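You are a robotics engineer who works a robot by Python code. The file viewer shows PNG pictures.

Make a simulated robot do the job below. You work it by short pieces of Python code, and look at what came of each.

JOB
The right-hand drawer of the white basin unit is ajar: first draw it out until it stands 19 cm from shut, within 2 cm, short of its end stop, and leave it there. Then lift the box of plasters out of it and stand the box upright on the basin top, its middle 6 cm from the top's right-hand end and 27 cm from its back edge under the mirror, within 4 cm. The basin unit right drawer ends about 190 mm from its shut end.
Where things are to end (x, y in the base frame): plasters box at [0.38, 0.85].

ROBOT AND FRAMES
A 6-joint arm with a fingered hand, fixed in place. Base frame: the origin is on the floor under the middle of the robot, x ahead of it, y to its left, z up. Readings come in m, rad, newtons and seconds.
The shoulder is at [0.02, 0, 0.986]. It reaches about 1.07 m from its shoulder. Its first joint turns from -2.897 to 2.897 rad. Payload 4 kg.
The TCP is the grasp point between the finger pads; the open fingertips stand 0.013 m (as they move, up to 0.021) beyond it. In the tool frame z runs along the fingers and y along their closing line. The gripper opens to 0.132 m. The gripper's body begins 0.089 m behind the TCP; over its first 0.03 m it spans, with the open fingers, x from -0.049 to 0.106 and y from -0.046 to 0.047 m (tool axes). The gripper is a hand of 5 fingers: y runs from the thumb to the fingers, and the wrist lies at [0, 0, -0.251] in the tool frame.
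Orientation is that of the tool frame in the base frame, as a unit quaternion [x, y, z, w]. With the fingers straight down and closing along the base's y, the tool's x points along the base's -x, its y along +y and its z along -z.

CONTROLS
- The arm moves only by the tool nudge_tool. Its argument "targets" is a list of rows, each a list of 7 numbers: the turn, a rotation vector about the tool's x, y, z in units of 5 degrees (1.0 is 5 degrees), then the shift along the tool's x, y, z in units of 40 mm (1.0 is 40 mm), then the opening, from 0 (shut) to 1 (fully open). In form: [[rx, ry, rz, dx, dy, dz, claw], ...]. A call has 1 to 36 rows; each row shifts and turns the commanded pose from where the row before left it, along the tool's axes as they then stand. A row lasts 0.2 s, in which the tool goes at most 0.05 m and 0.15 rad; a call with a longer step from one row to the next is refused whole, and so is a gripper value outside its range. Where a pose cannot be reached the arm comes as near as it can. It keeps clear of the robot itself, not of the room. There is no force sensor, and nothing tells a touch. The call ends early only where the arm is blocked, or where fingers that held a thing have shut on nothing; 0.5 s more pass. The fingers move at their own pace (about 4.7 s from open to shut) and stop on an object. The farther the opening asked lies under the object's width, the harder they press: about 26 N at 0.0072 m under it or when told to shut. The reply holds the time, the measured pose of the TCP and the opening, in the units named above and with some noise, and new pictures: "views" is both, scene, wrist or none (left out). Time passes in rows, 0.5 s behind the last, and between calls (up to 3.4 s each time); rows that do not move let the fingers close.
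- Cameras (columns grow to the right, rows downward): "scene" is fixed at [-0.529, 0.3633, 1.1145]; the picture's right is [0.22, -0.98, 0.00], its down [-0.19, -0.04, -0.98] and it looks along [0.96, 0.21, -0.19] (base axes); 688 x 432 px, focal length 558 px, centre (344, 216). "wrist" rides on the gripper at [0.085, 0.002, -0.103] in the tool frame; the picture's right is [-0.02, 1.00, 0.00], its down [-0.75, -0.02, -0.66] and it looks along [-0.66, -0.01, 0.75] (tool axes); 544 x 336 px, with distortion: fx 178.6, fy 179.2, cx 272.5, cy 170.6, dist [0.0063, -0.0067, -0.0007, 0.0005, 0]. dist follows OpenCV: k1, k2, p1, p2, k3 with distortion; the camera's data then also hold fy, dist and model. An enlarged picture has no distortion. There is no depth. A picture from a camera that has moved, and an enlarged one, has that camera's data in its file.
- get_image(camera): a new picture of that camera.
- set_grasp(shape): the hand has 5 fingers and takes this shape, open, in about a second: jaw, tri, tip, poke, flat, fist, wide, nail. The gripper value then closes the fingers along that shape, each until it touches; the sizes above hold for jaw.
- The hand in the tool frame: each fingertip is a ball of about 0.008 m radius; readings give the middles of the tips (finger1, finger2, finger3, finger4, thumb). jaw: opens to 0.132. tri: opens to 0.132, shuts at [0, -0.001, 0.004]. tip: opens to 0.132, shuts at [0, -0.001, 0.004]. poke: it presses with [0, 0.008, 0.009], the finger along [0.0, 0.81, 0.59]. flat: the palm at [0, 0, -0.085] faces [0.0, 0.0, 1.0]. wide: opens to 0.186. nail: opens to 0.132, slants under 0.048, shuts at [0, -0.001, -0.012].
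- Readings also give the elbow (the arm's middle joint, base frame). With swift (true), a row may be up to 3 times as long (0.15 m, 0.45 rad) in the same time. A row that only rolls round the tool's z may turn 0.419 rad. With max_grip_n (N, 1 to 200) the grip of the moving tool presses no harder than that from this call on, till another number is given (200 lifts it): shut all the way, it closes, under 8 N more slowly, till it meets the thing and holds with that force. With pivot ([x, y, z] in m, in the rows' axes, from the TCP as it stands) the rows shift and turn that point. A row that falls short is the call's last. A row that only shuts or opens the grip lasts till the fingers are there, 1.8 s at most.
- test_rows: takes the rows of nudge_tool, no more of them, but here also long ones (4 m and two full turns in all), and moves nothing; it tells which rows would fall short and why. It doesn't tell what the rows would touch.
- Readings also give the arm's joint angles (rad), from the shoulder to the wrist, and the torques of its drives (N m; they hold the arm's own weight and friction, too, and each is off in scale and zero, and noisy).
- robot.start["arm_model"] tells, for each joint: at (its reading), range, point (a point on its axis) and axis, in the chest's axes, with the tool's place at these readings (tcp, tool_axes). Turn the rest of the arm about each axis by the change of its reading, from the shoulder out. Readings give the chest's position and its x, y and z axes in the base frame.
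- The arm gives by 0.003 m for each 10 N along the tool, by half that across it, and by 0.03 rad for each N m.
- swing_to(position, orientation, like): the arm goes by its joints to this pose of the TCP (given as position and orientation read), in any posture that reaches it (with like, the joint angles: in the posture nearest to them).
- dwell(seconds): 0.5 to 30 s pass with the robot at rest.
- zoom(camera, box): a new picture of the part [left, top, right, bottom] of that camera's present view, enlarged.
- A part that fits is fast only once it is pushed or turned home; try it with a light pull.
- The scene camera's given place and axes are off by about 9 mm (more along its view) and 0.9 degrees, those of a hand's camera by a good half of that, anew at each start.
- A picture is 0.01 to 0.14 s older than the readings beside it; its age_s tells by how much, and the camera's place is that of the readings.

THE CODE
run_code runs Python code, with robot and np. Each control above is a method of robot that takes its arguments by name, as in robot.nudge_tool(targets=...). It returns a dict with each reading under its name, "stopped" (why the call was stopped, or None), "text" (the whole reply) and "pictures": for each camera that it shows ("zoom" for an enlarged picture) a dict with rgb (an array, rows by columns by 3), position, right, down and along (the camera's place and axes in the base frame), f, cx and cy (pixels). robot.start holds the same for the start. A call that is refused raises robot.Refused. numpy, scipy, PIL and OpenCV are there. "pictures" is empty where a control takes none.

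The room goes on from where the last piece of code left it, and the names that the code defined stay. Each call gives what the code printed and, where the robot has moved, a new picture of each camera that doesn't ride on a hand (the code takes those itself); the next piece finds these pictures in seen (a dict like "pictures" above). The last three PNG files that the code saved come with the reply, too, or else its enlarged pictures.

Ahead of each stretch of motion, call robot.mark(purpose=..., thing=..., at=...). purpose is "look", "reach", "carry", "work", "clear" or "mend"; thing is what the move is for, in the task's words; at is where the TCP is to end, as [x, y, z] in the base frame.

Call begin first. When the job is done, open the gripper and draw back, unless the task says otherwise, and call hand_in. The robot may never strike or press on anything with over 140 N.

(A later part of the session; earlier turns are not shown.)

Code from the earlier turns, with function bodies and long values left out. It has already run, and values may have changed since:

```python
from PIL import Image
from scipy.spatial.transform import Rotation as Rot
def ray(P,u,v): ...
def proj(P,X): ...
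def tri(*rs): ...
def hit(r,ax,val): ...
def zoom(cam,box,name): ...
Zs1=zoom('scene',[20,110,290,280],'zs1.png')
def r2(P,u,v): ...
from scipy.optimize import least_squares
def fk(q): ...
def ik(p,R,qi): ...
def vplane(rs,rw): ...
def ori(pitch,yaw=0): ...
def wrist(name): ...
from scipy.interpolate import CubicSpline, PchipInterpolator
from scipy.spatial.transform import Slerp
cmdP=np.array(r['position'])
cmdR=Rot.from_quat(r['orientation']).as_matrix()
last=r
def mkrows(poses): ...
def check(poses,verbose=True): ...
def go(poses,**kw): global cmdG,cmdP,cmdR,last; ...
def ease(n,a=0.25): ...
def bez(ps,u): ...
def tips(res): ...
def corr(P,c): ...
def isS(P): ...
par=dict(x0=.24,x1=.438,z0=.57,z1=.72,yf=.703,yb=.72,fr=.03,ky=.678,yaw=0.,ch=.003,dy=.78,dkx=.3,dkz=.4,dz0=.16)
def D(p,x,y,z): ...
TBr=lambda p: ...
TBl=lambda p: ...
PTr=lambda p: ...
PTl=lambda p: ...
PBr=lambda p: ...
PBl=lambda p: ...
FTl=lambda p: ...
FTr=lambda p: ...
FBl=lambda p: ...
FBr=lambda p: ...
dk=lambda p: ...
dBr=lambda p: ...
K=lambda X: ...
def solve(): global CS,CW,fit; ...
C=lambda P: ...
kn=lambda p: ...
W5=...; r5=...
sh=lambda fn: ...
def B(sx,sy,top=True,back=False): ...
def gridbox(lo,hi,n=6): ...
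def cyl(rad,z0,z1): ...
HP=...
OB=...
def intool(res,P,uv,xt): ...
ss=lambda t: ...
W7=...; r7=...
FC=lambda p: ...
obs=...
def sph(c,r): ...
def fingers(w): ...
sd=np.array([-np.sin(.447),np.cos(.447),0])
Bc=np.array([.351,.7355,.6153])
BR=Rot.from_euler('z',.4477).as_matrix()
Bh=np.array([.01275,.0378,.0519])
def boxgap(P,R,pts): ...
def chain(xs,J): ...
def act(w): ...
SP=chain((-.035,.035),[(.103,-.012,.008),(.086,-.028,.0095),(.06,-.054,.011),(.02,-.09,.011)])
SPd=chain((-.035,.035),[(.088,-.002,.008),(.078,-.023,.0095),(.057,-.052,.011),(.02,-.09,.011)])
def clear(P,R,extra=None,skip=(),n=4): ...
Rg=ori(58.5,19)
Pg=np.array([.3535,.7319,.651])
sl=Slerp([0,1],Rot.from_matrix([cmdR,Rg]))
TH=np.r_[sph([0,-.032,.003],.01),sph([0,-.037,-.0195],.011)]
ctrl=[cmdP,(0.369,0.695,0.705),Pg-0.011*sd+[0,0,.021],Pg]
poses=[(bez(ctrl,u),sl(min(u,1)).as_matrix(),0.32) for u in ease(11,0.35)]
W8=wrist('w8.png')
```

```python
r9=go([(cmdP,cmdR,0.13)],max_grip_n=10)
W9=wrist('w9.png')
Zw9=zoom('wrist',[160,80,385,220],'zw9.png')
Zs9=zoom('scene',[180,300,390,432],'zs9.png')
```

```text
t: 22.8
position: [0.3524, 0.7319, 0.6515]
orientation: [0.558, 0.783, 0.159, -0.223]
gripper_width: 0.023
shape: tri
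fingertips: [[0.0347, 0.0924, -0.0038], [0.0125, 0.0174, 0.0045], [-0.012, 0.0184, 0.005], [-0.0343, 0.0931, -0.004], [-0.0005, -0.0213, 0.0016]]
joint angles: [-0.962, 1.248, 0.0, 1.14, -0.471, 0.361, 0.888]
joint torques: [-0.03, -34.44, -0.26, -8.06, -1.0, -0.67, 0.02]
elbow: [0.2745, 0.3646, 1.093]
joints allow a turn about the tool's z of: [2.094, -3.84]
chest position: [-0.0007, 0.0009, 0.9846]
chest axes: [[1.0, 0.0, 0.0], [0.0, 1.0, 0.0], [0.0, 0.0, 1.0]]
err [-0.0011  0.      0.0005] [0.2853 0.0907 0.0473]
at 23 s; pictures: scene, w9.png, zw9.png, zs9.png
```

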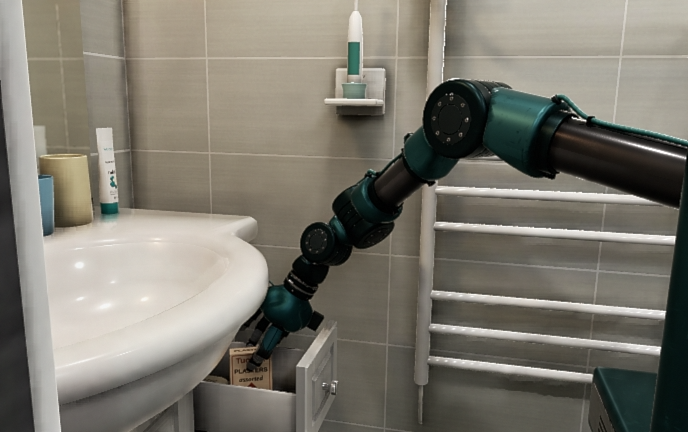

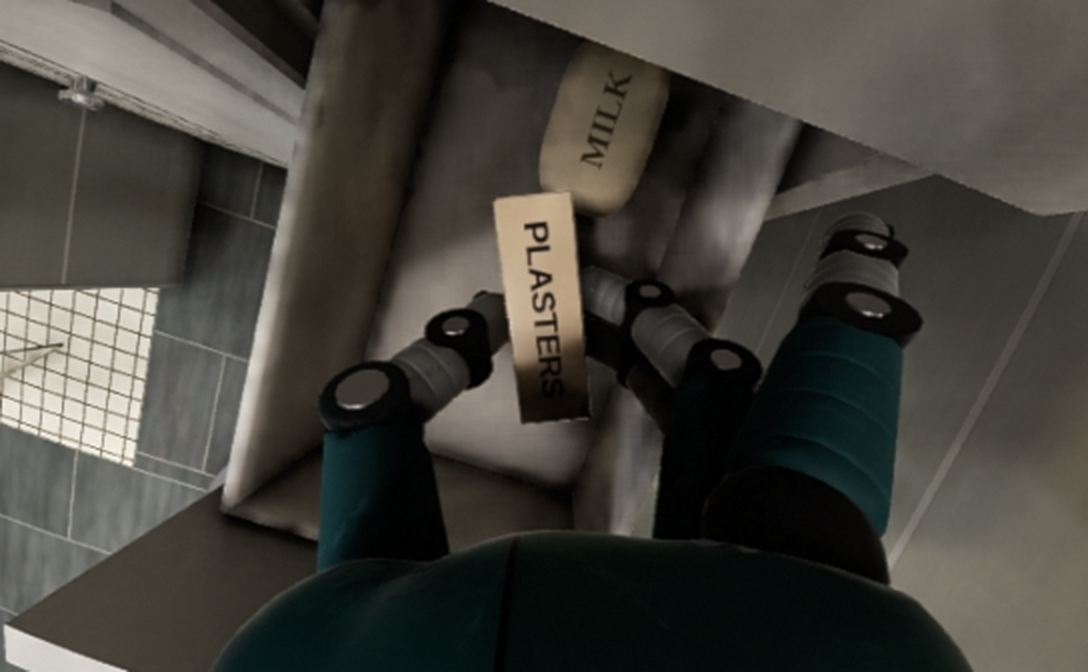

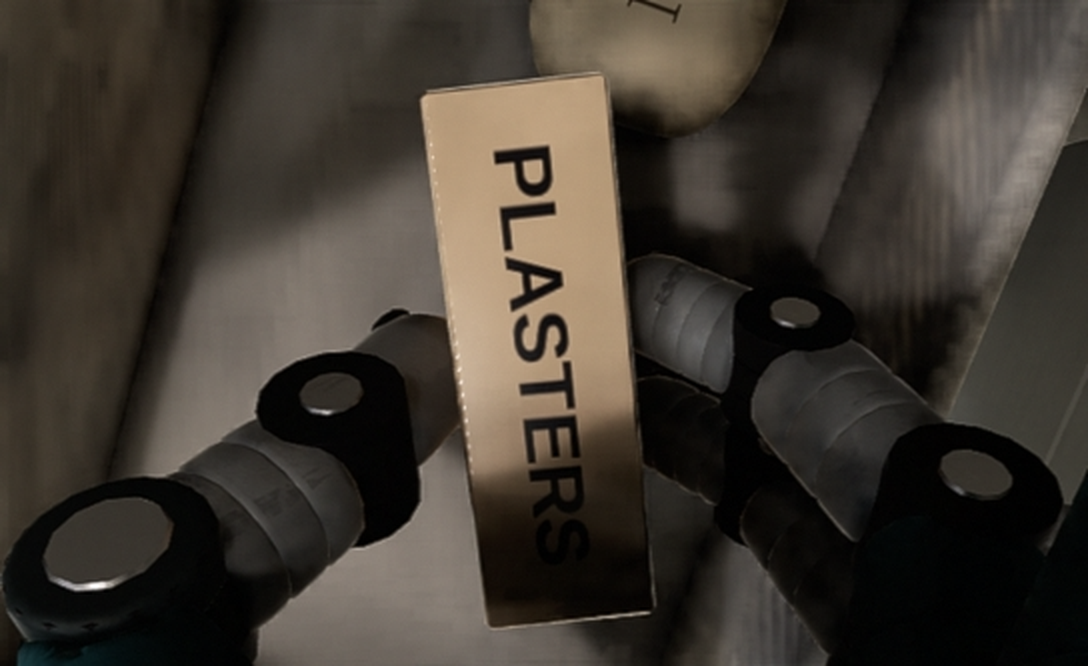

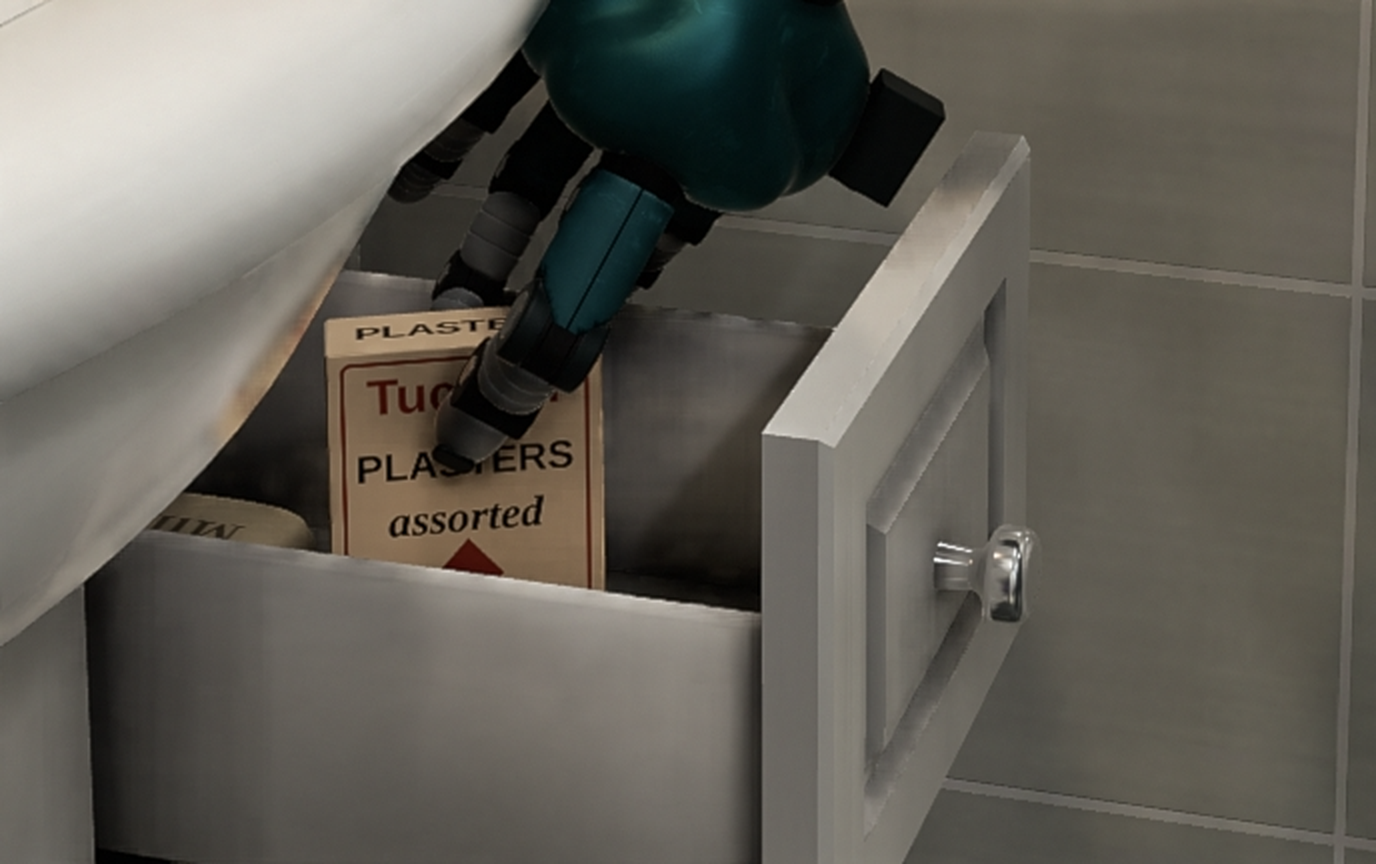

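```python
for uv in [(1085,630),(1130,655),(1180,690),(1240,760),(1270,850),(1045,790),(900,690),(700,673),(457,525)]:
    print(uv,hit(r2(C(Zs1),*uv),2,0.897),hit(r2(C(Zs1),*uv),2,0.888))
R9=Rot.from_quat(r9['orientation']).as_matrix();P9=np.array(r9['position'])
BOX=((gridbox(-Bh,Bh,5)@BR.T+Bc)-P9)@R9
HP['fing']=act(.023);HP['spare']=SPd;HP['thumb']=gridbox([-.012,-.06,-.085],[.012,-.012,.012])
OB['bowl']=([-.3,.66,.78],[.25,.8,.897]);OB['bowl2']=([-.3,.70,.82],[.29,.8,.897]);OB['bowl3']=([-.3,.73,.85],[.32,.8,.897])
Phov=np.array([.375,.834,1.003])
wp=np.array([cmdP,(0.358,0.716,0.682),(0.365,0.69,0.74),(0.365,0.678,0.83),(0.362,0.678,0.93),(0.360,0.70,1.0),(0.365,0.76,1.022),Phov])
sarc=np.r_[0,np.cumsum(np.linalg.norm(np.diff(wp,axis=0),axis=1))];cs=CubicSpline(sarc/sarc[-1],wp,bc_type='natural')
poses=[(cs(u),ori(58.5,19-41*ss((u-.15)/.8)),0.13) for u in ease(26,0.3)]
for P,R,g in poses: print(P,clear(P-[.0012,0,0],R,{'box':BOX},n=3))
check(poses)
```

```text
(1085, 630) [0.2932 0.7381 0.897 ] [0.329  0.7547 0.888 ]
(1130, 655) [0.2656 0.7104 0.897 ] [0.3003 0.7257 0.888 ]
(1180, 690) [0.229  0.6784 0.897 ] [0.262  0.6924 0.888 ]
(1240, 760) [0.162 0.633 0.897] [0.1922 0.645  0.888 ]
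(1270, 850) [0.0882 0.5961 0.897 ] [0.1152 0.6065 0.888 ]
(1045, 790) [0.1199 0.6703 0.897 ] [0.1482 0.6839 0.888 ]
(900, 690) [0.2038 0.7562 0.897 ] [0.2358 0.7735 0.888 ]
(700, 673) [0.2045 0.8224 0.897 ] [0.2365 0.8425 0.888 ]
(457, 525) [0.3817 1.0337 0.897 ] [0.4214 1.063  0.888 ]
[0.3537 0.7311 0.6526] [(0.006, 'tag', 'front'), (0.008, 'spare', 'carcass'), (0.011, 'spare', 'sideR')]
[0.3544 0.7287 0.6573] [(0.006, 'tag', 'front'), (0.01, 'spare', 'carcass'), (0.014, 'spare', 'fascia')]
[0.3555 0.7247 0.6651] [(0.007, 'tag', 'front'), (0.013, 'spare', 'fascia'), (0.014, 'spare', 'carcass')]
[0.3571 0.7191 0.6761] [(0.012, 'spare', 'fascia'), (0.016, 'cam', 'bowl3'), (0.016, 'cam', 'top')]
[0.3592 0.7118 0.6902] [(0.013, 'cam', 'top'), (0.014, 'cam', 'bowl3'), (0.014, 'spare', 'fascia')]
[0.3617 0.7031 0.7076] [(0.016, 'cam', 'bowl3'), (0.017, 'cam', 'top'), (0.023, 'box', 'sideR')]
[0.3641 0.6939 0.7287] [(0.021, 'box', 'sideR'), (0.022, 'cam', 'bowl3'), (0.027, 'cam', 'top')]
[0.3657 0.6862 0.754 ] [(0.027, 'box', 'sideR'), (0.03, 'cam', 'bowl3'), (0.036, 'cam', 'top')]
[0.3661 0.6815 0.7814] [(0.034, 'box', 'front'), (0.04, 'spare', 'top'), (0.042, 'thumb', 'bowl2')]
[0.3656 0.6791 0.8092] [(0.027, 'thumb', 'bowl2'), (0.029, 'spare', 'top'), (0.035, 'box', 'bowl3')]
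[0.3648 0.6777 0.8369] [(0.02, 'thumb', 'bowl2'), (0.025, 'box', 'bowl3'), (0.026, 'spare', 'top')]
[0.3641 0.6767 0.8642] [(0.018, 'thumb', 'bowl2'), (0.026, 'box', 'bowl3'), (0.032, 'spare', 'top')]
[0.3633 0.6765 0.8916] [(0.015, 'thumb', 'bowl2'), (0.027, 'box', 'bowl3'), (0.035, 'box', 'top')]
[0.3624 0.6773 0.9196] [(0.022, 'thumb', 'bowl2'), (0.028, 'box', 'bowl3'), (0.035, 'box', 'top')]
[0.3612 0.6798 0.9487] [(0.029, 'box', 'bowl3'), (0.034, 'box', 'top'), (0.041, 'thumb', 'bowl2')]
[0.3601 0.6862 0.9767] [(0.027, 'box', 'top'), (0.029, 'box', 'bowl3'), (0.057, 'box', 'bowl2')]
[0.36   0.6998 0.9998] [(0.019, 'box', 'top'), (0.033, 'box', 'bowl3'), (0.058, 'box', 'bowl2')]
[0.3614 0.7227 1.0148] [(0.03, 'box', 'top'), (0.041, 'box', 'bowl3'), (0.06, 'box', 'bowl2')]
[0.3639 0.7496 1.0214] [(0.036, 'box', 'top'), (0.044, 'box', 'bowl3'), (0.064, 'box', 'bowl2')]
[0.3666 0.7733 1.0213] [(0.036, 'box', 'top'), (0.044, 'box', 'bowl3'), (0.066, 'box', 'bowl2')]
[0.369  0.7924 1.0177] [(0.032, 'box', 'top'), (0.042, 'box', 'bowl3'), (0.066, 'box', 'bowl2')]
[0.3711 0.8075 1.0131] [(0.028, 'box', 'top'), (0.04, 'box', 'bowl3'), (0.065, 'box', 'bowl2')]
[0.3728 0.8192 1.0089] [(0.024, 'box', 'top'), (0.039, 'box', 'bowl3'), (0.061, 'box', 'fascia')]
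[0.374  0.8274 1.0056] [(0.02, 'box', 'top'), (0.038, 'box', 'bowl3'), (0.057, 'box', 'fascia')]
[0.3748 0.8324 1.0037] [(0.018, 'box', 'top'), (0.037, 'box', 'bowl3'), (0.055, 'box', 'fascia')]
[0.375 0.834 1.003] [(0.018, 'box', 'top'), (0.038, 'box', 'bowl3'), (0.055, 'box', 'fascia')]
n 26 max step 0.02922708142195473 rot 0.07335047339573038
0 [0.354 0.731 0.653] [-0.96  1.25  1.13 -0.47  0.37  0.89] 0.0 el [0.27 0.36 1.09] j5 [0.4  0.54 0.92] handx 0.471
2 [0.356 0.725 0.665] [-0.95  1.22  1.17 -0.47  0.37  0.88] 0.0 el [0.27 0.36 1.11] j5 [0.4  0.54 0.93] handx 0.473
4 [0.359 0.712 0.69 ] [-0.94  1.16  1.23 -0.48  0.37  0.87] 0.0 el [0.28 0.35 1.13] j5 [0.4  0.52 0.96] handx 0.477
6 [0.364 0.694 0.729] [-0.92  1.07  1.31 -0.49  0.39  0.86] 0.0 el [0.27 0.33 1.17] j5 [0.41 0.51 1.  ] handx 0.482
8 [0.366 0.681 0.781] [-0.91  0.97  1.38 -0.48  0.4   0.91] 0.0 el [0.26 0.31 1.21] j5 [0.4  0.49 1.05] handx 0.484
10 [0.365 0.678 0.837] [-0.93  0.86  1.43 -0.43  0.42  1.01] 0.0 el [0.24 0.3  1.25] j5 [0.38 0.48 1.1 ] handx 0.481
12 [0.363 0.676 0.892] [-0.96  0.76  1.46 -0.36  0.44  1.15] 0.0 el [0.22 0.28 1.29] j5 [0.36 0.48 1.15] handx 0.476
14 [0.361 0.68  0.949] [-1.    0.68  1.45 -0.27  0.5   1.3 ] 0.0 el [0.19 0.27 1.31] j5 [0.33 0.48 1.21] handx 0.475
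16 [0.36 0.7  1.  ] [-1.05  0.65  1.34 -0.18  0.61  1.43] 0.0 el [0.17 0.27 1.32] j5 [0.3  0.5  1.25] handx 0.475
18 [0.364 0.75  1.021] [-1.11  0.75  1.09 -0.09  0.76  1.53] 0.0 el [0.17 0.3  1.29] j5 [0.29 0.55 1.26] handx 0.478
20 [0.369 0.792 1.018] [-1.15  0.88  0.84 -0.04  0.87  1.56] 0.0 el [0.18 0.34 1.25] j5 [0.29 0.59 1.24] handx 0.483
22 [0.373 0.819 1.009] [-1.16  0.99  0.64 -0.03  0.97  1.57] 0.0 el [0.18 0.37 1.2 ] j5 [0.29 0.62 1.23] handx 0.487
24 [0.375 0.832 1.004] [-1.16  1.06  0.49 -0.03  1.04  1.57] 0.0 el [0.19 0.38 1.17] j5 [0.29 0.63 1.22] handx 0.488
25 [0.375 0.834 1.003] [-1.16  1.08  0.47 -0.03  1.05  1.57] 0.0 el [0.19 0.38 1.17] j5 [0.29 0.63 1.21] handx 0.489
every row is in reach
fingertips at the last pose, as now bent (base frame): [[0.47, 0.824, 1.026], [0.395, 0.838, 1.006], [0.389, 0.818, 0.994], [0.449, 0.768, 0.989], [0.355, 0.841, 1.003]]
at 23 s; pictures: scene
```

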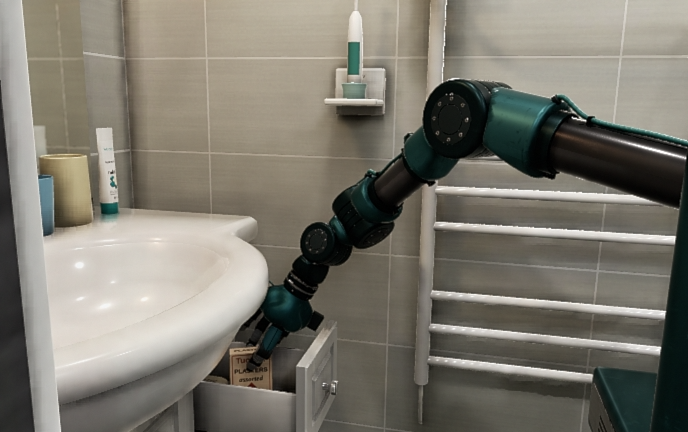

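```python
wp=np.array([cmdP,cmdP+[.0003,-.002,.008],(0.358,0.715,0.682),(0.365,0.688,0.735),(0.366,0.673,0.83),(0.363,0.673,0.93),(0.360,0.697,1.002),(0.365,0.76,1.024),Phov])
sarc=np.r_[0,np.cumsum(np.linalg.norm(np.diff(wp,axis=0),axis=1))];cs=CubicSpline(sarc/sarc[-1],wp,bc_type='natural')
poses=[(cs(u),ori(58.5,19-41*ss((u-.15)/.8)),0.13) for u in ease(26,0.3)]
print(sorted([clear(P-[.0012,0,0],R,{'box':BOX})[0] for P,R,g in poses])[:7])
robot.mark(purpose='carry',thing='box of plasters',at=[0.378,0.842,0.985])
r10=go(poses)
W10=wrist('w10.png')
Zw10=zoom('wrist',[160,80,385,220],'zw10.png')
Zs10=zoom('scene',[130,130,290,250],'zs10.png')
```

```text
[(0.006, 'tag', 'front'), (0.008, 'tag', 'front'), (0.009, 'tag', 'front'), (0.012, 'spare', 'fascia'), (0.015, 'cam', 'bowl3'), (0.017, 'cam', 'bowl3'), (0.018, 'box', 'top')]
t: 28.5
position: [0.3741, 0.8325, 1.0036]
orientation: [0.798, 0.537, 0.225, -0.152]
gripper_width: 0.0229
shape: tri
fingertips: [[0.0359, 0.0777, 0.0035], [0.0125, 0.0174, 0.0045], [-0.012, 0.0184, 0.005], [-0.0354, 0.0784, 0.0041], [-0.0005, -0.0213, 0.0016]]
joint angles: [-1.162, 1.065, 0.0, 0.483, -0.023, 1.044, 1.573]
joint torques: [0.55, -36.12, -0.42, -10.06, -0.14, -0.93, 0.06]
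elbow: [0.1836, 0.3825, 1.1707]
joints allow a turn about the tool's z of: [1.396, -4.538]
chest position: [-0.0007, 0.0009, 0.9846]
chest axes: [[1.0, 0.0, 0.0], [0.0, 1.0, 0.0], [0.0, 0.0, 1.0]]
err [-0.0009 -0.0015  0.0006] [ 0.0467  0.0394 -0.109 ]
at 28 s; pictures: scene, w10.png, zw10.png, zs10.png
```

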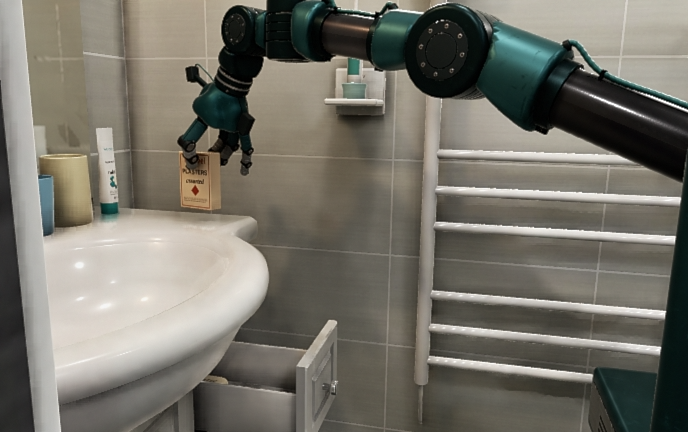

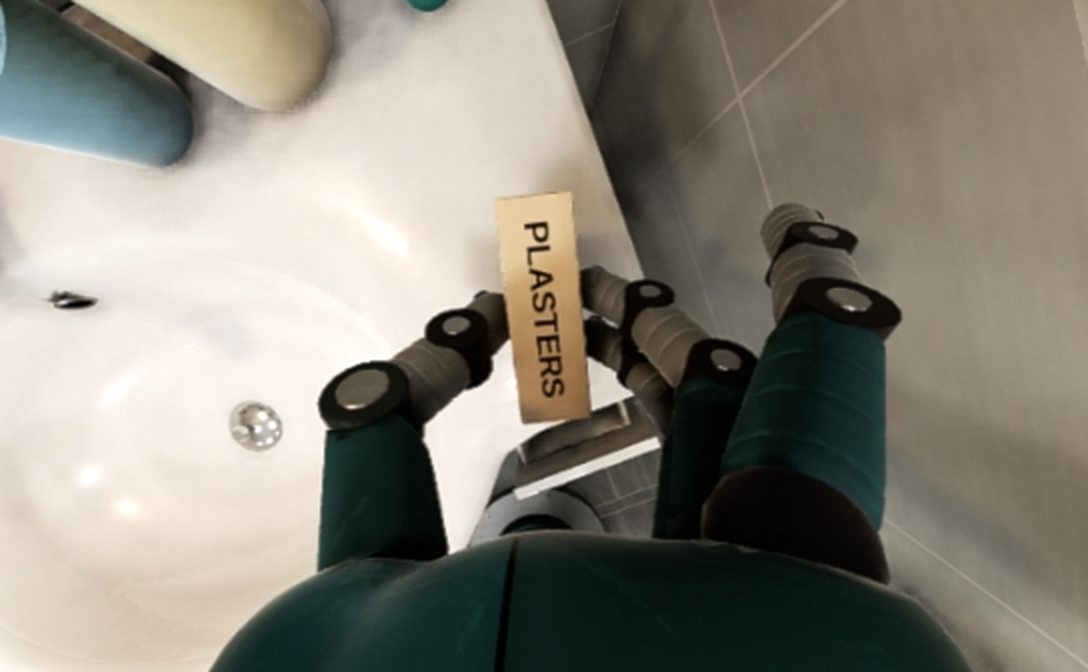

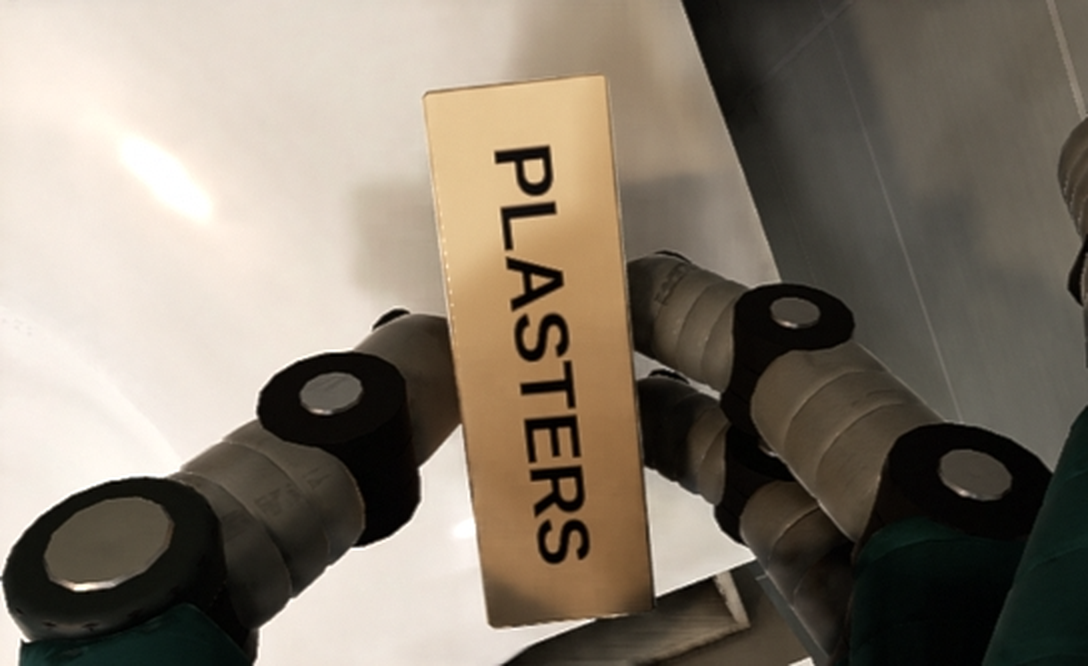

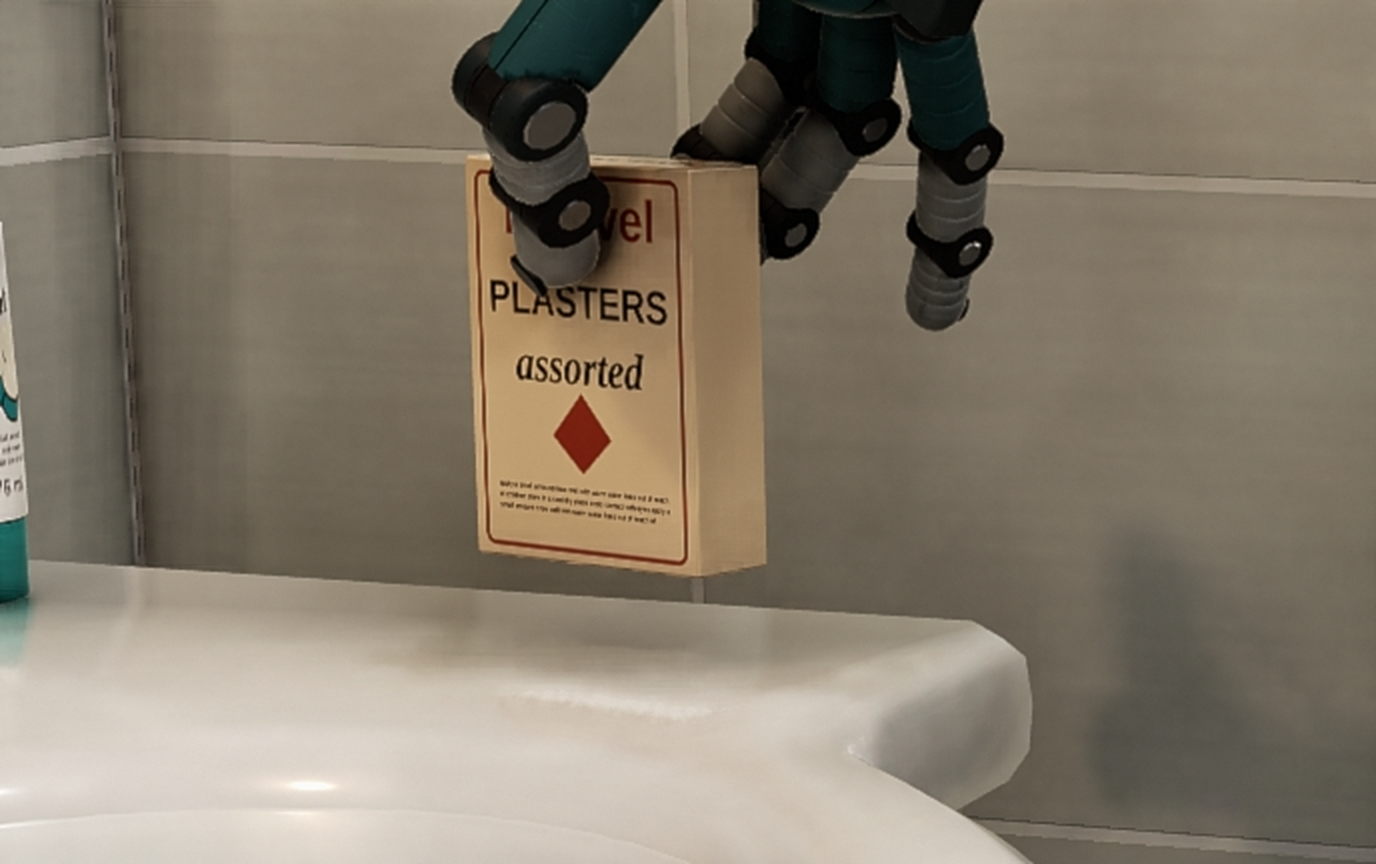

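```python
T10=tips(r10)
par.update(hx=.375,hy=.837,hz=1.019,hrx=0.,hry=0.,hrz=-.28,bh=.104)
def Hh(sx,sy,top=True):
    return lambda p:np.array([p['hx'],p['hy'],p['hz']])+Rot.from_euler('ZYX',[p['hrz'],p['hry'],p['hrx']]).apply([sx*p['bt']/2,sy*p['bw']/2,0 if top else -p['bh']])
obs+=[(Zw10,(422,91),Hh(-1,1),1),(Zw10,(607,72),Hh(1,1),1),(Zw10,(656,612),Hh(1,-1),1),(Zw10,(488,630),Hh(-1,-1),1),
(Zs10,(466,156),Hh(-1,1),1),(Zs10,(690,170),Hh(-1,-1),1),(Zs10,(757,165),Hh(1,-1),1),(Zs10,(478,551),Hh(-1,1,0),1),(Zs10,(700,577),Hh(-1,-1,0),1),(Zs10,(767,564),Hh(1,-1,0),1),
(Zs10,(936,300),K(T10[3]),2),
(W8,(489,198),B(-1,1),1.5),(W8,(568,191),B(1,1),1.5),(W8,(592,416),B(1,-1),1.5),(W8,(522,422),B(-1,-1),1.5)]
solve()
def plane(P,a,b):
    o,d=r2(C(P),*a);_,d2=r2(C(P),*b);n=np.cross(d,d2);n/=np.linalg.norm(n);return n,n@o
n1,c1=plane(W10,(547,0),(640,278));n2,c2=plane(Zs10,(140,567),(965,620));n3,c3=plane(Zw10,(681,0),(780,283))
for y in(.8,.85,.95,1.0):
    print(np.linalg.solve([n1,n2,[0,1,0]],[c1,c2,y]),np.linalg.solve([n3,n2,[0,1,0]],[c3,c2,y]))
print('bottom',[Hh(a,b,0)(fit) for a in(-1,1) for b in (-1,1)])
print('front edge',hit(r2(C(Zw10),720,572),2,.878),hit(r2(C(W10),540,431),2,.878))
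Zs11=zoom('scene',[160,190,270,260],'zs11.png')
im=np.array(Image.open('zs11.png')).astype(float);im=np.clip((im-110)*2.4,0,255).astype(np.uint8);Image.fromarray(im).save('zs11.png')
Zw11=zoom('wrist',[60,0,300,148],'zw11.png')
```

```text
[-0.0002 -0.0114 -0.0197  0.0048  0.0096 -0.0055] [-0.0056  0.0082 -0.0151 -0.0007  0.0034 -0.0027]
{'x0': (0.2369, 0.0007), 'x1': (0.4372, 0.0006), 'z0': (0.554, 0.0007), 'z1': (0.7077, 0.0005), 'yf': (0.7073, 0.0005), 'yb': (0.7245, 0.0005), 'fr': (0.0302, 0.0002), 'ky': (0.6818, 0.0007), 'yaw': (0.0048, 0.0023), 'ch': (0.0029, 0.0001), 'dy': (0.7851, 0.0035), 'dkx': (0.2799, 0.0014), 'dkz': (0.3511, 0.008), 'dz0': (0.0214, 0.0115), 'kx': (0.3369, 0.0007), 'kz': (0.6245, 0.0009), 'pull': (0.1131, 0.0003), 'bx': (0.3513, 0.0006), 'by': (0.7361, 0.0004), 'bz': (0.6684, 0.0006), 'bw': (0.0752, 0.0003), 'bt': (0.0248, 0.0003), 'ba': (0.4477, 0.0048), 'bz0': (0.5659, 0.002), 'fx': (0.4388, 0.0012), 'fy': (0.7931, 0.0016), 'fz': (0.7109, 0.0026), 'hx': (0.3752, 0.0006), 'hy': (0.8381, 0.0005), 'hz': (1.0226, 0.0006), 'hrx': (-0.0136, 0.01), 'hry': (0.0199, 0.013), 'hrz': (-0.2847, 0.0044), 'bh': (0.0994, 0.0007)}
[0.5 0.4 0.5 0.5 2.1 0.2 0.7 0.1 0.8 0.8 1.1 1.  0.1 1.3 0.8 0.9 0.3 0.5
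 1.5 1.  1.9 0.7 0.6 0.8 0.4 0.9 1.4 1.3 1.  1.3 1.2 1.6 1.3 1.1 0.5 1.4
 1.  1.4 2.  2.8 2.6 2.5 2.1 0.6 1.2 1.1 0.7 2.3 2.2 2.1 2.9 0.4 0.6 0.9
 0.4 0.9 1.1 0.8 0.3 1.5 0.2 0.9 0.6 2.  2.  1.  1.6 0.  0.  1.7 0.6 0.5
 0.5 0.4 0.2 0.5 1.  0.5 1.1 0.6 0.1 0.7 1.7 0.6 2.6 2.2 1.4]
[0.4365 0.8    0.8992] [0.4392 0.8    0.8987]
[0.4376 0.85   0.899 ] [0.4395 0.85   0.8986]
[0.4397 0.95   0.8984] [0.4403 0.95   0.8983]
[0.4408 1.     0.8981] [0.4407 1.     0.8982]
bottom [array([0.3505, 0.8048, 0.9239]), array([0.3716, 0.8769, 0.9229]), array([0.3743, 0.7978, 0.9234]), array([0.3954, 0.87  , 0.9224])]
front edge [0.3957 0.7422 0.878 ] [0.3302 0.7425 0.878 ]
at 28 s; pictures: zs11.png, zw11.png
```

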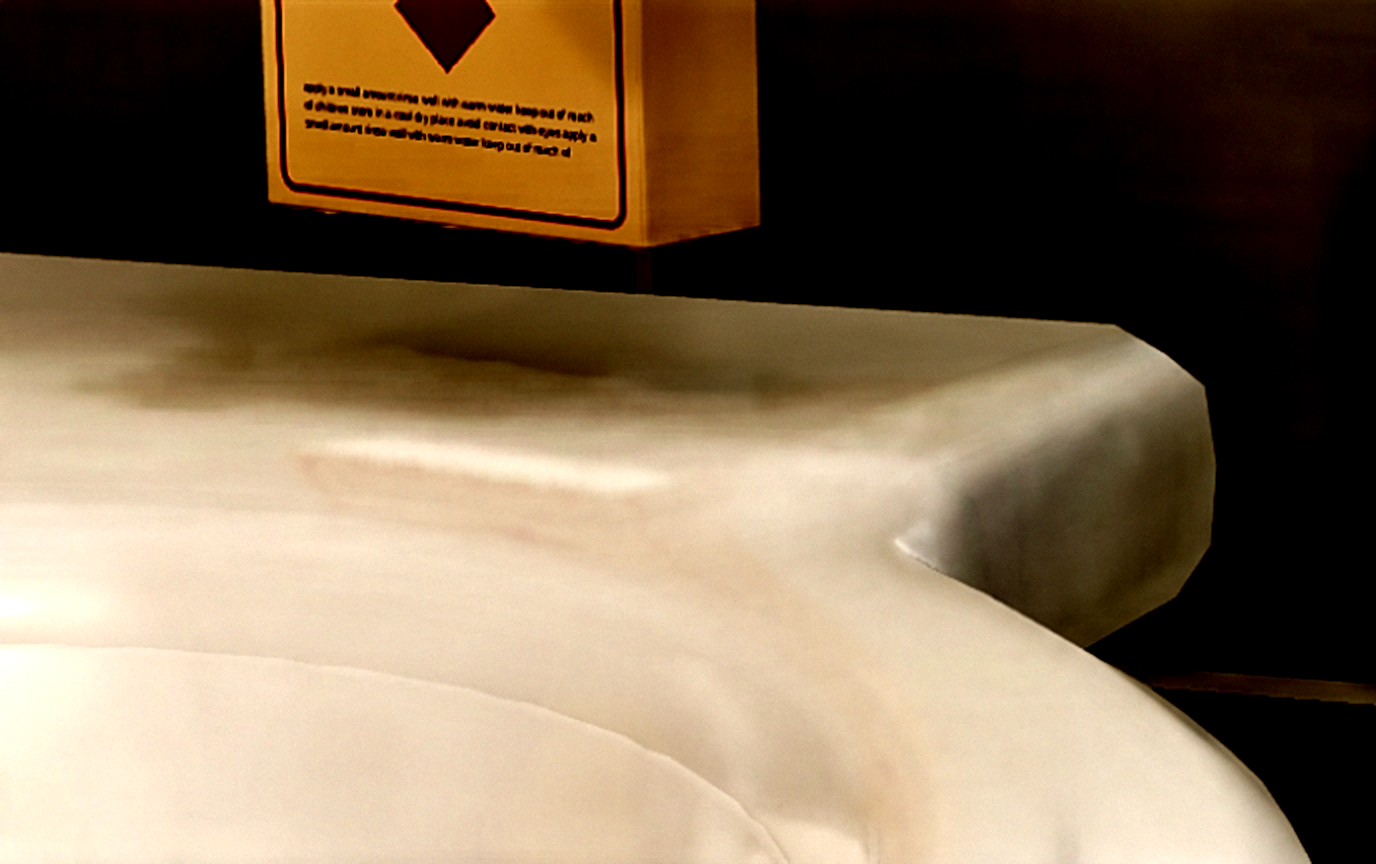

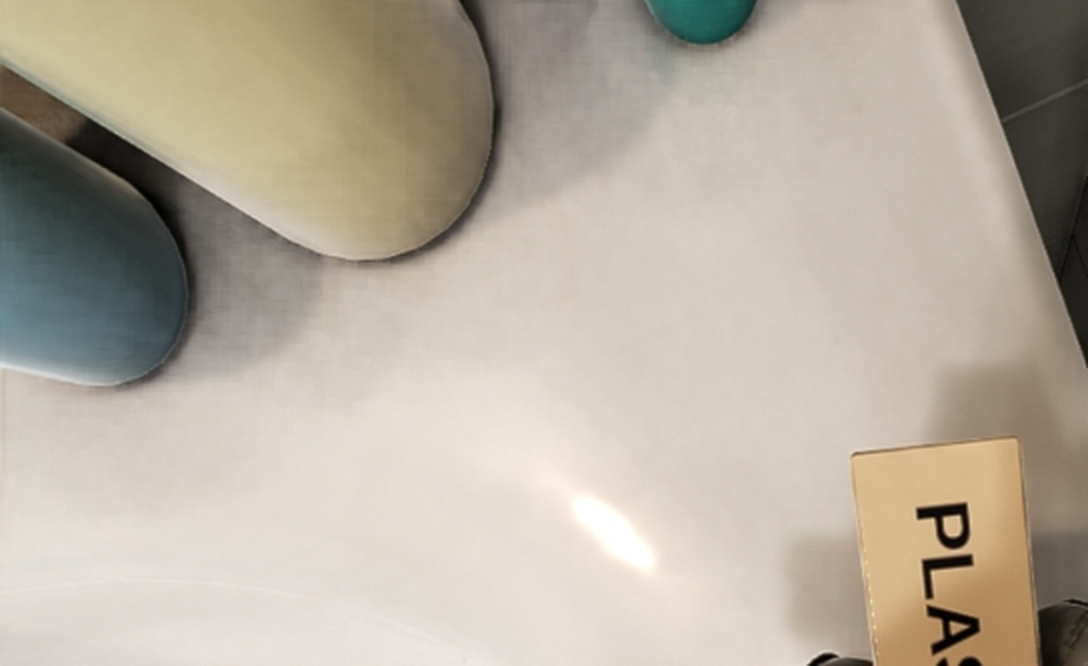

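```python
def fitcirc(ptsS,ptsW,x0):
    def f(x):
        return [np.linalg.norm(hit(r2(C(P),*uv),2,x[2])[:2]-x[:2])-x[3] for P,pts in((Zs1,ptsS),(Zw11,ptsW)) for uv in pts]
    so=least_squares(f,x0);print(so.x,np.abs(so.fun).max())
fitcirc([(415,524),(430,528),(457,529),(485,527),(502,521)],[(665,28),(685,41),(705,45),(730,38),(748,20)],[.38,1.04,.898,.016])
fitcirc([(180,596),(230,595),(290,590),(340,581),(372,568)],[(320,252),(365,261),(420,247),(465,207),(490,150)],[.27,1.04,.898,.04])
for P in [(.378,.841,.978),(.379,.844,.978)]:
    print(ik(np.array(P),cmdR,last['joint angles']))
```

```text
[0.3791 1.0308 0.9006 0.0147] 0.0012445999881827326
[0.278  1.0409 0.9006 0.0381] 0.0016994084973724274
(array([-1.1625,  1.1123,  0.    ,  0.4546, -0.0246,  1.0248,  1.5709]), np.float64(6.068523546081127e-12))
(array([-1.1626,  1.1438,  0.    ,  0.3853, -0.026 ,  1.0627,  1.5728]), np.float64(1.4084459081763037e-10))
at 28 s; pictures: none, as the robot has not moved
```

```python
Ppl=np.array([.379,.843,.9792])
ctrl=[cmdP,Ppl+[0,0,.017],Ppl+[0,0,.010],Ppl]
poses=[(bez(ctrl,u),cmdR,0.13) for u in [.12,.35,.6,.8,.93,1.0]]
t=robot.test_rows(targets=mkrows(poses))['text'];print(t)
if 'every row is in reach' in t:
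    robot.mark(purpose='carry',thing='box of plasters',at=Ppl.tolist())
    r11=go(poses)
    Zw12=zoom('wrist',[160,80,385,220],'zw12.png')
    Zs12=zoom('scene',[130,130,290,250],'zs12.png')
    Zs13=zoom('scene',[160,190,270,260],'zs13.png')
```

```text
every row is in reach
fingertips at the last pose, as now bent (base frame): [[0.463, 0.842, 0.995], [0.399, 0.847, 0.983], [0.393, 0.828, 0.97], [0.44, 0.787, 0.959], [0.359, 0.851, 0.979]]
t: 30.0
position: [0.3782, 0.8414, 0.9819]
orientation: [0.799, 0.537, 0.226, -0.152]
gripper_width: 0.0229
shape: tri
fingertips: [[0.0359, 0.0777, 0.0035], [0.0125, 0.0174, 0.0045], [-0.012, 0.0184, 0.005], [-0.0354, 0.0784, 0.0041], [-0.0005, -0.0213, 0.0016]]
joint angles: [-1.164, 1.119, 0.0, 0.428, -0.023, 1.042, 1.573]
joint torques: [0.68, -33.38, -0.29, -8.45, 0.09, -0.48, -0.04]
elbow: [0.1893, 0.3914, 1.1485]
joints allow a turn about the tool's z of: [1.396, -4.538]
chest position: [-0.0007, 0.0008, 0.9846]
chest axes: [[1.0, 0.0, 0.0], [0.0, 1.0, 0.0001], [0.0, -0.0001, 1.0]]
err [-0.0008 -0.0016  0.0027] [ 0.0909 -0.0263 -0.1879]
at 30 s; pictures: scene, zw12.png, zs12.png, zs13.png
```

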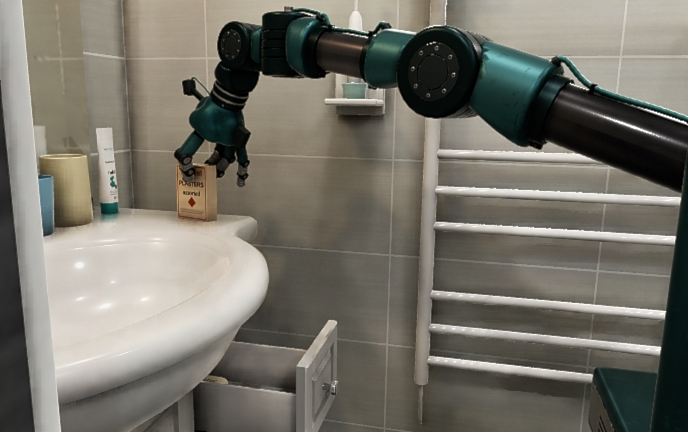

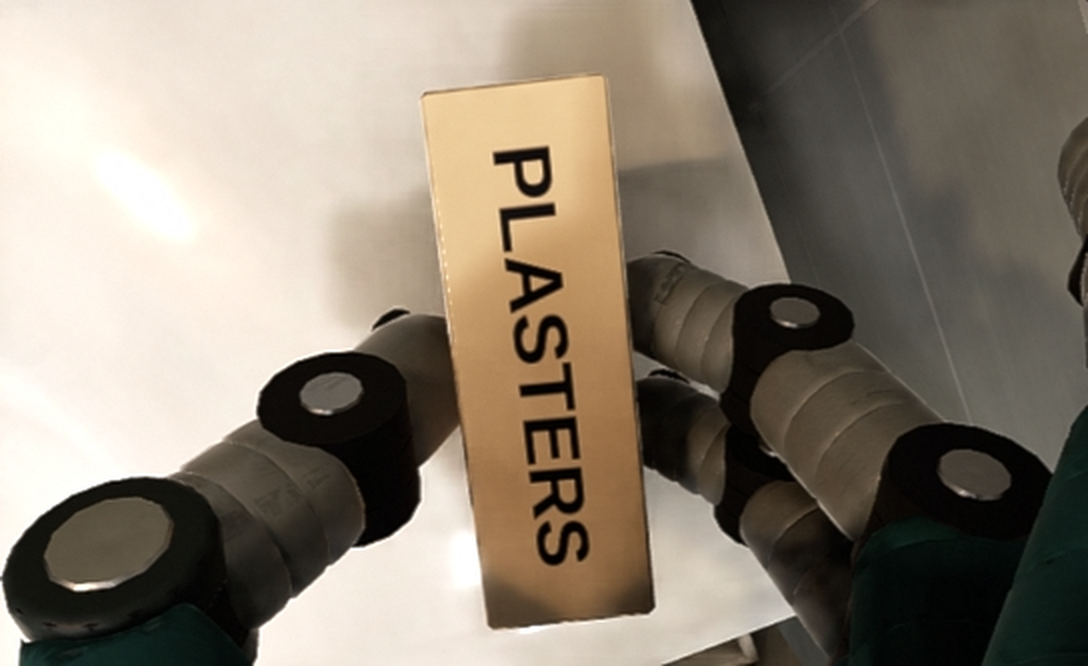

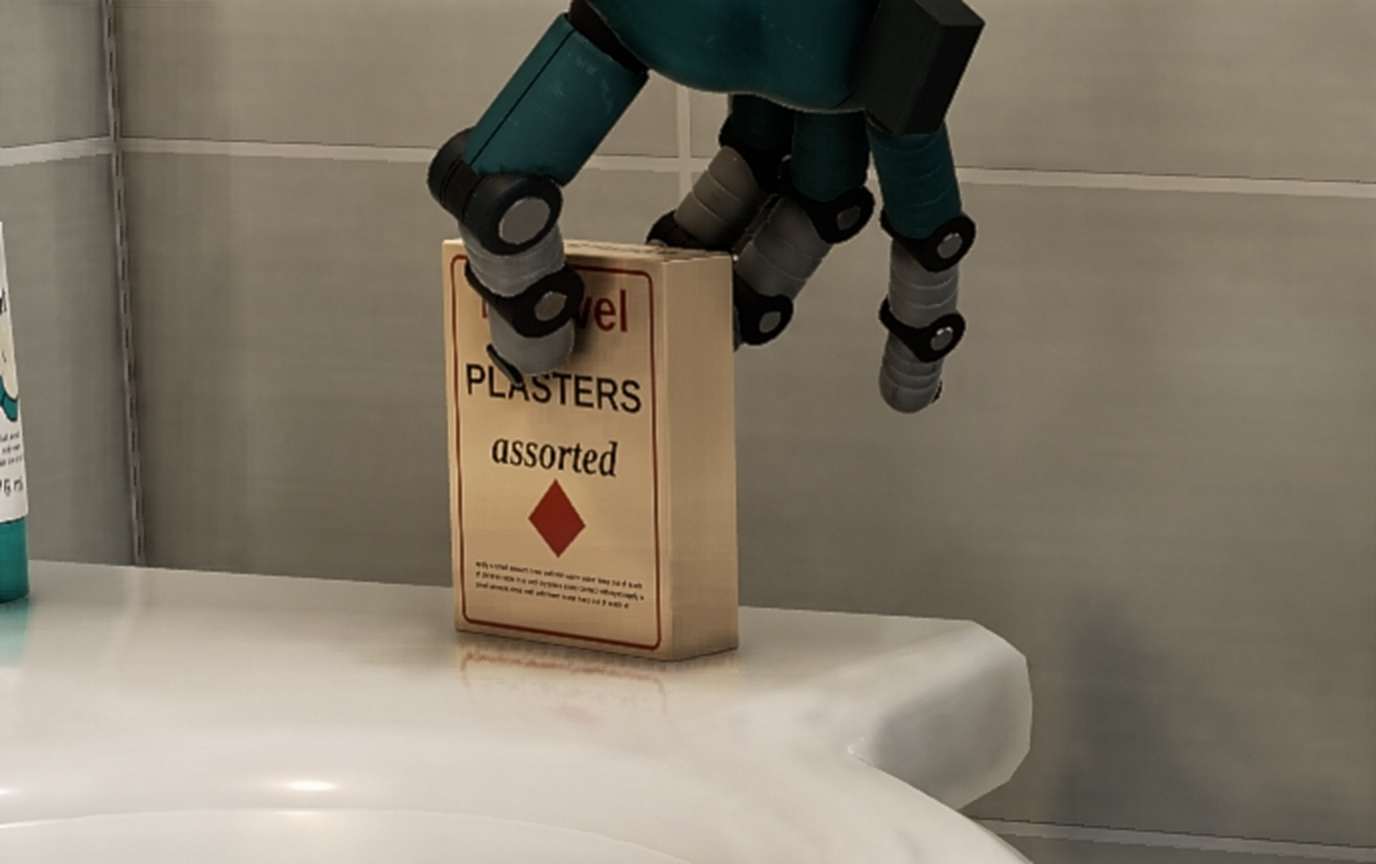

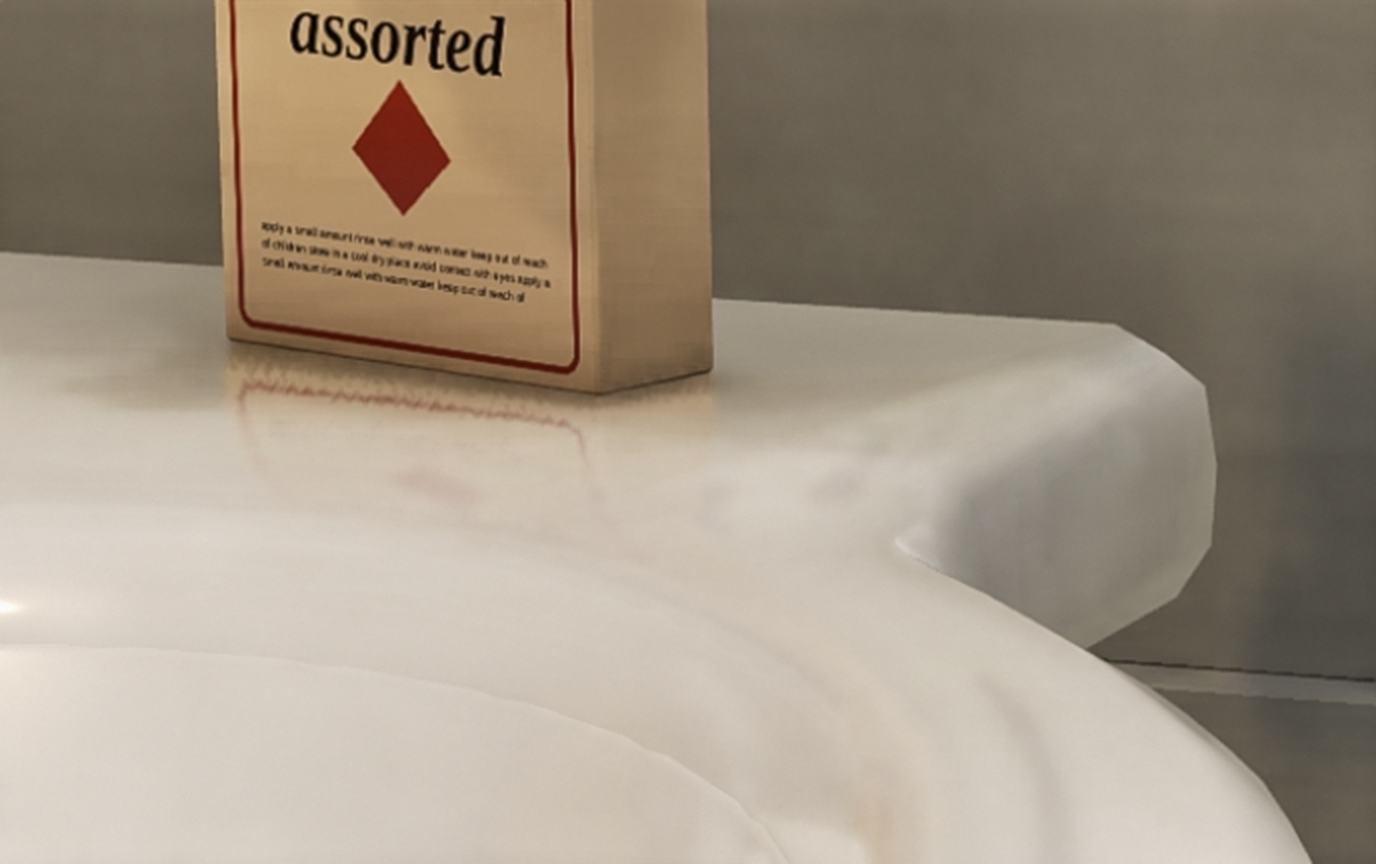

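```python
Pend=cmdP-0.14*cmdR[:,2]+np.array([-.012,-.03,0])
robot.mark(purpose='clear',thing='box of plasters',at=Pend.tolist())
r12=go([(cmdP,cmdR,0.42)])
if r12['gripper_width']>0.047:
    P0=cmdP.copy()
    r13=go([(P0+(Pend-P0)*u,cmdR,0.42+0.33*u) for u in ease(9,0.35)])
    W14=wrist('w14.png')
    Zs14=zoom('scene',[130,130,290,250],'zs14.png')
    Zs15=zoom('scene',[180,300,390,432],'zs15.png')
```

```text
t: 31.8
position: [0.3783, 0.8423, 0.9792]
orientation: [0.799, 0.536, 0.225, -0.151]
gripper_width: 0.0555
shape: tri
fingertips: [[0.0354, 0.1008, -0.0118], [0.0113, 0.0359, 0.0052], [-0.0121, 0.035, 0.0058], [-0.0353, 0.1031, -0.0133], [-0.0003, -0.0378, 0.0028]]
joint angles: [-1.162, 1.122, 0.0, 0.428, -0.023, 1.042, 1.573]
joint torques: [-0.05, -35.85, -0.31, -9.89, -0.08, -0.69, 0.05]
elbow: [0.1892, 0.3902, 1.1489]
joints allow a turn about the tool's z of: [1.396, -4.538]
chest position: [-0.0007, 0.0009, 0.9846]
chest axes: [[1.0, 0.0, 0.0], [0.0, 1.0, 0.0], [0.0, 0.0, 1.0]]
err [-0.0007 -0.0007  0.    ] [-0.0364  0.0209 -0.288 ]
t: 34.1
position: [0.3388, 0.7435, 1.1014]
orientation: [0.799, 0.536, 0.225, -0.151]
gripper_width: 0.0895
shape: tri
fingertips: [[0.0354, 0.1008, -0.0118], [0.0123, 0.0558, 0.0047], [-0.0118, 0.0569, 0.0046], [-0.0345, 0.1032, -0.0123], [-0.0002, -0.0566, 0.0027]]
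joint angles: [-1.159, 0.682, 0.0, 0.998, -0.021, 0.911, 1.567]
joint torques: [0.31, -28.55, -0.18, -10.32, -0.14, -0.62, 0.02]
elbow: [0.1461, 0.2935, 1.3121]
joints allow a turn about the tool's z of: [1.396, -4.538]
chest position: [-0.0007, 0.0009, 0.9846]
chest axes: [[1.0, 0.0, 0.0], [0.0, 1.0, 0.0], [0.0, 0.0, 1.0]]
err [-0.0008 -0.0017  0.0028] [-0.0364  0.0209 -0.288 ]
at 34 s; pictures: scene, w14.png, zs14.png, zs15.png
```

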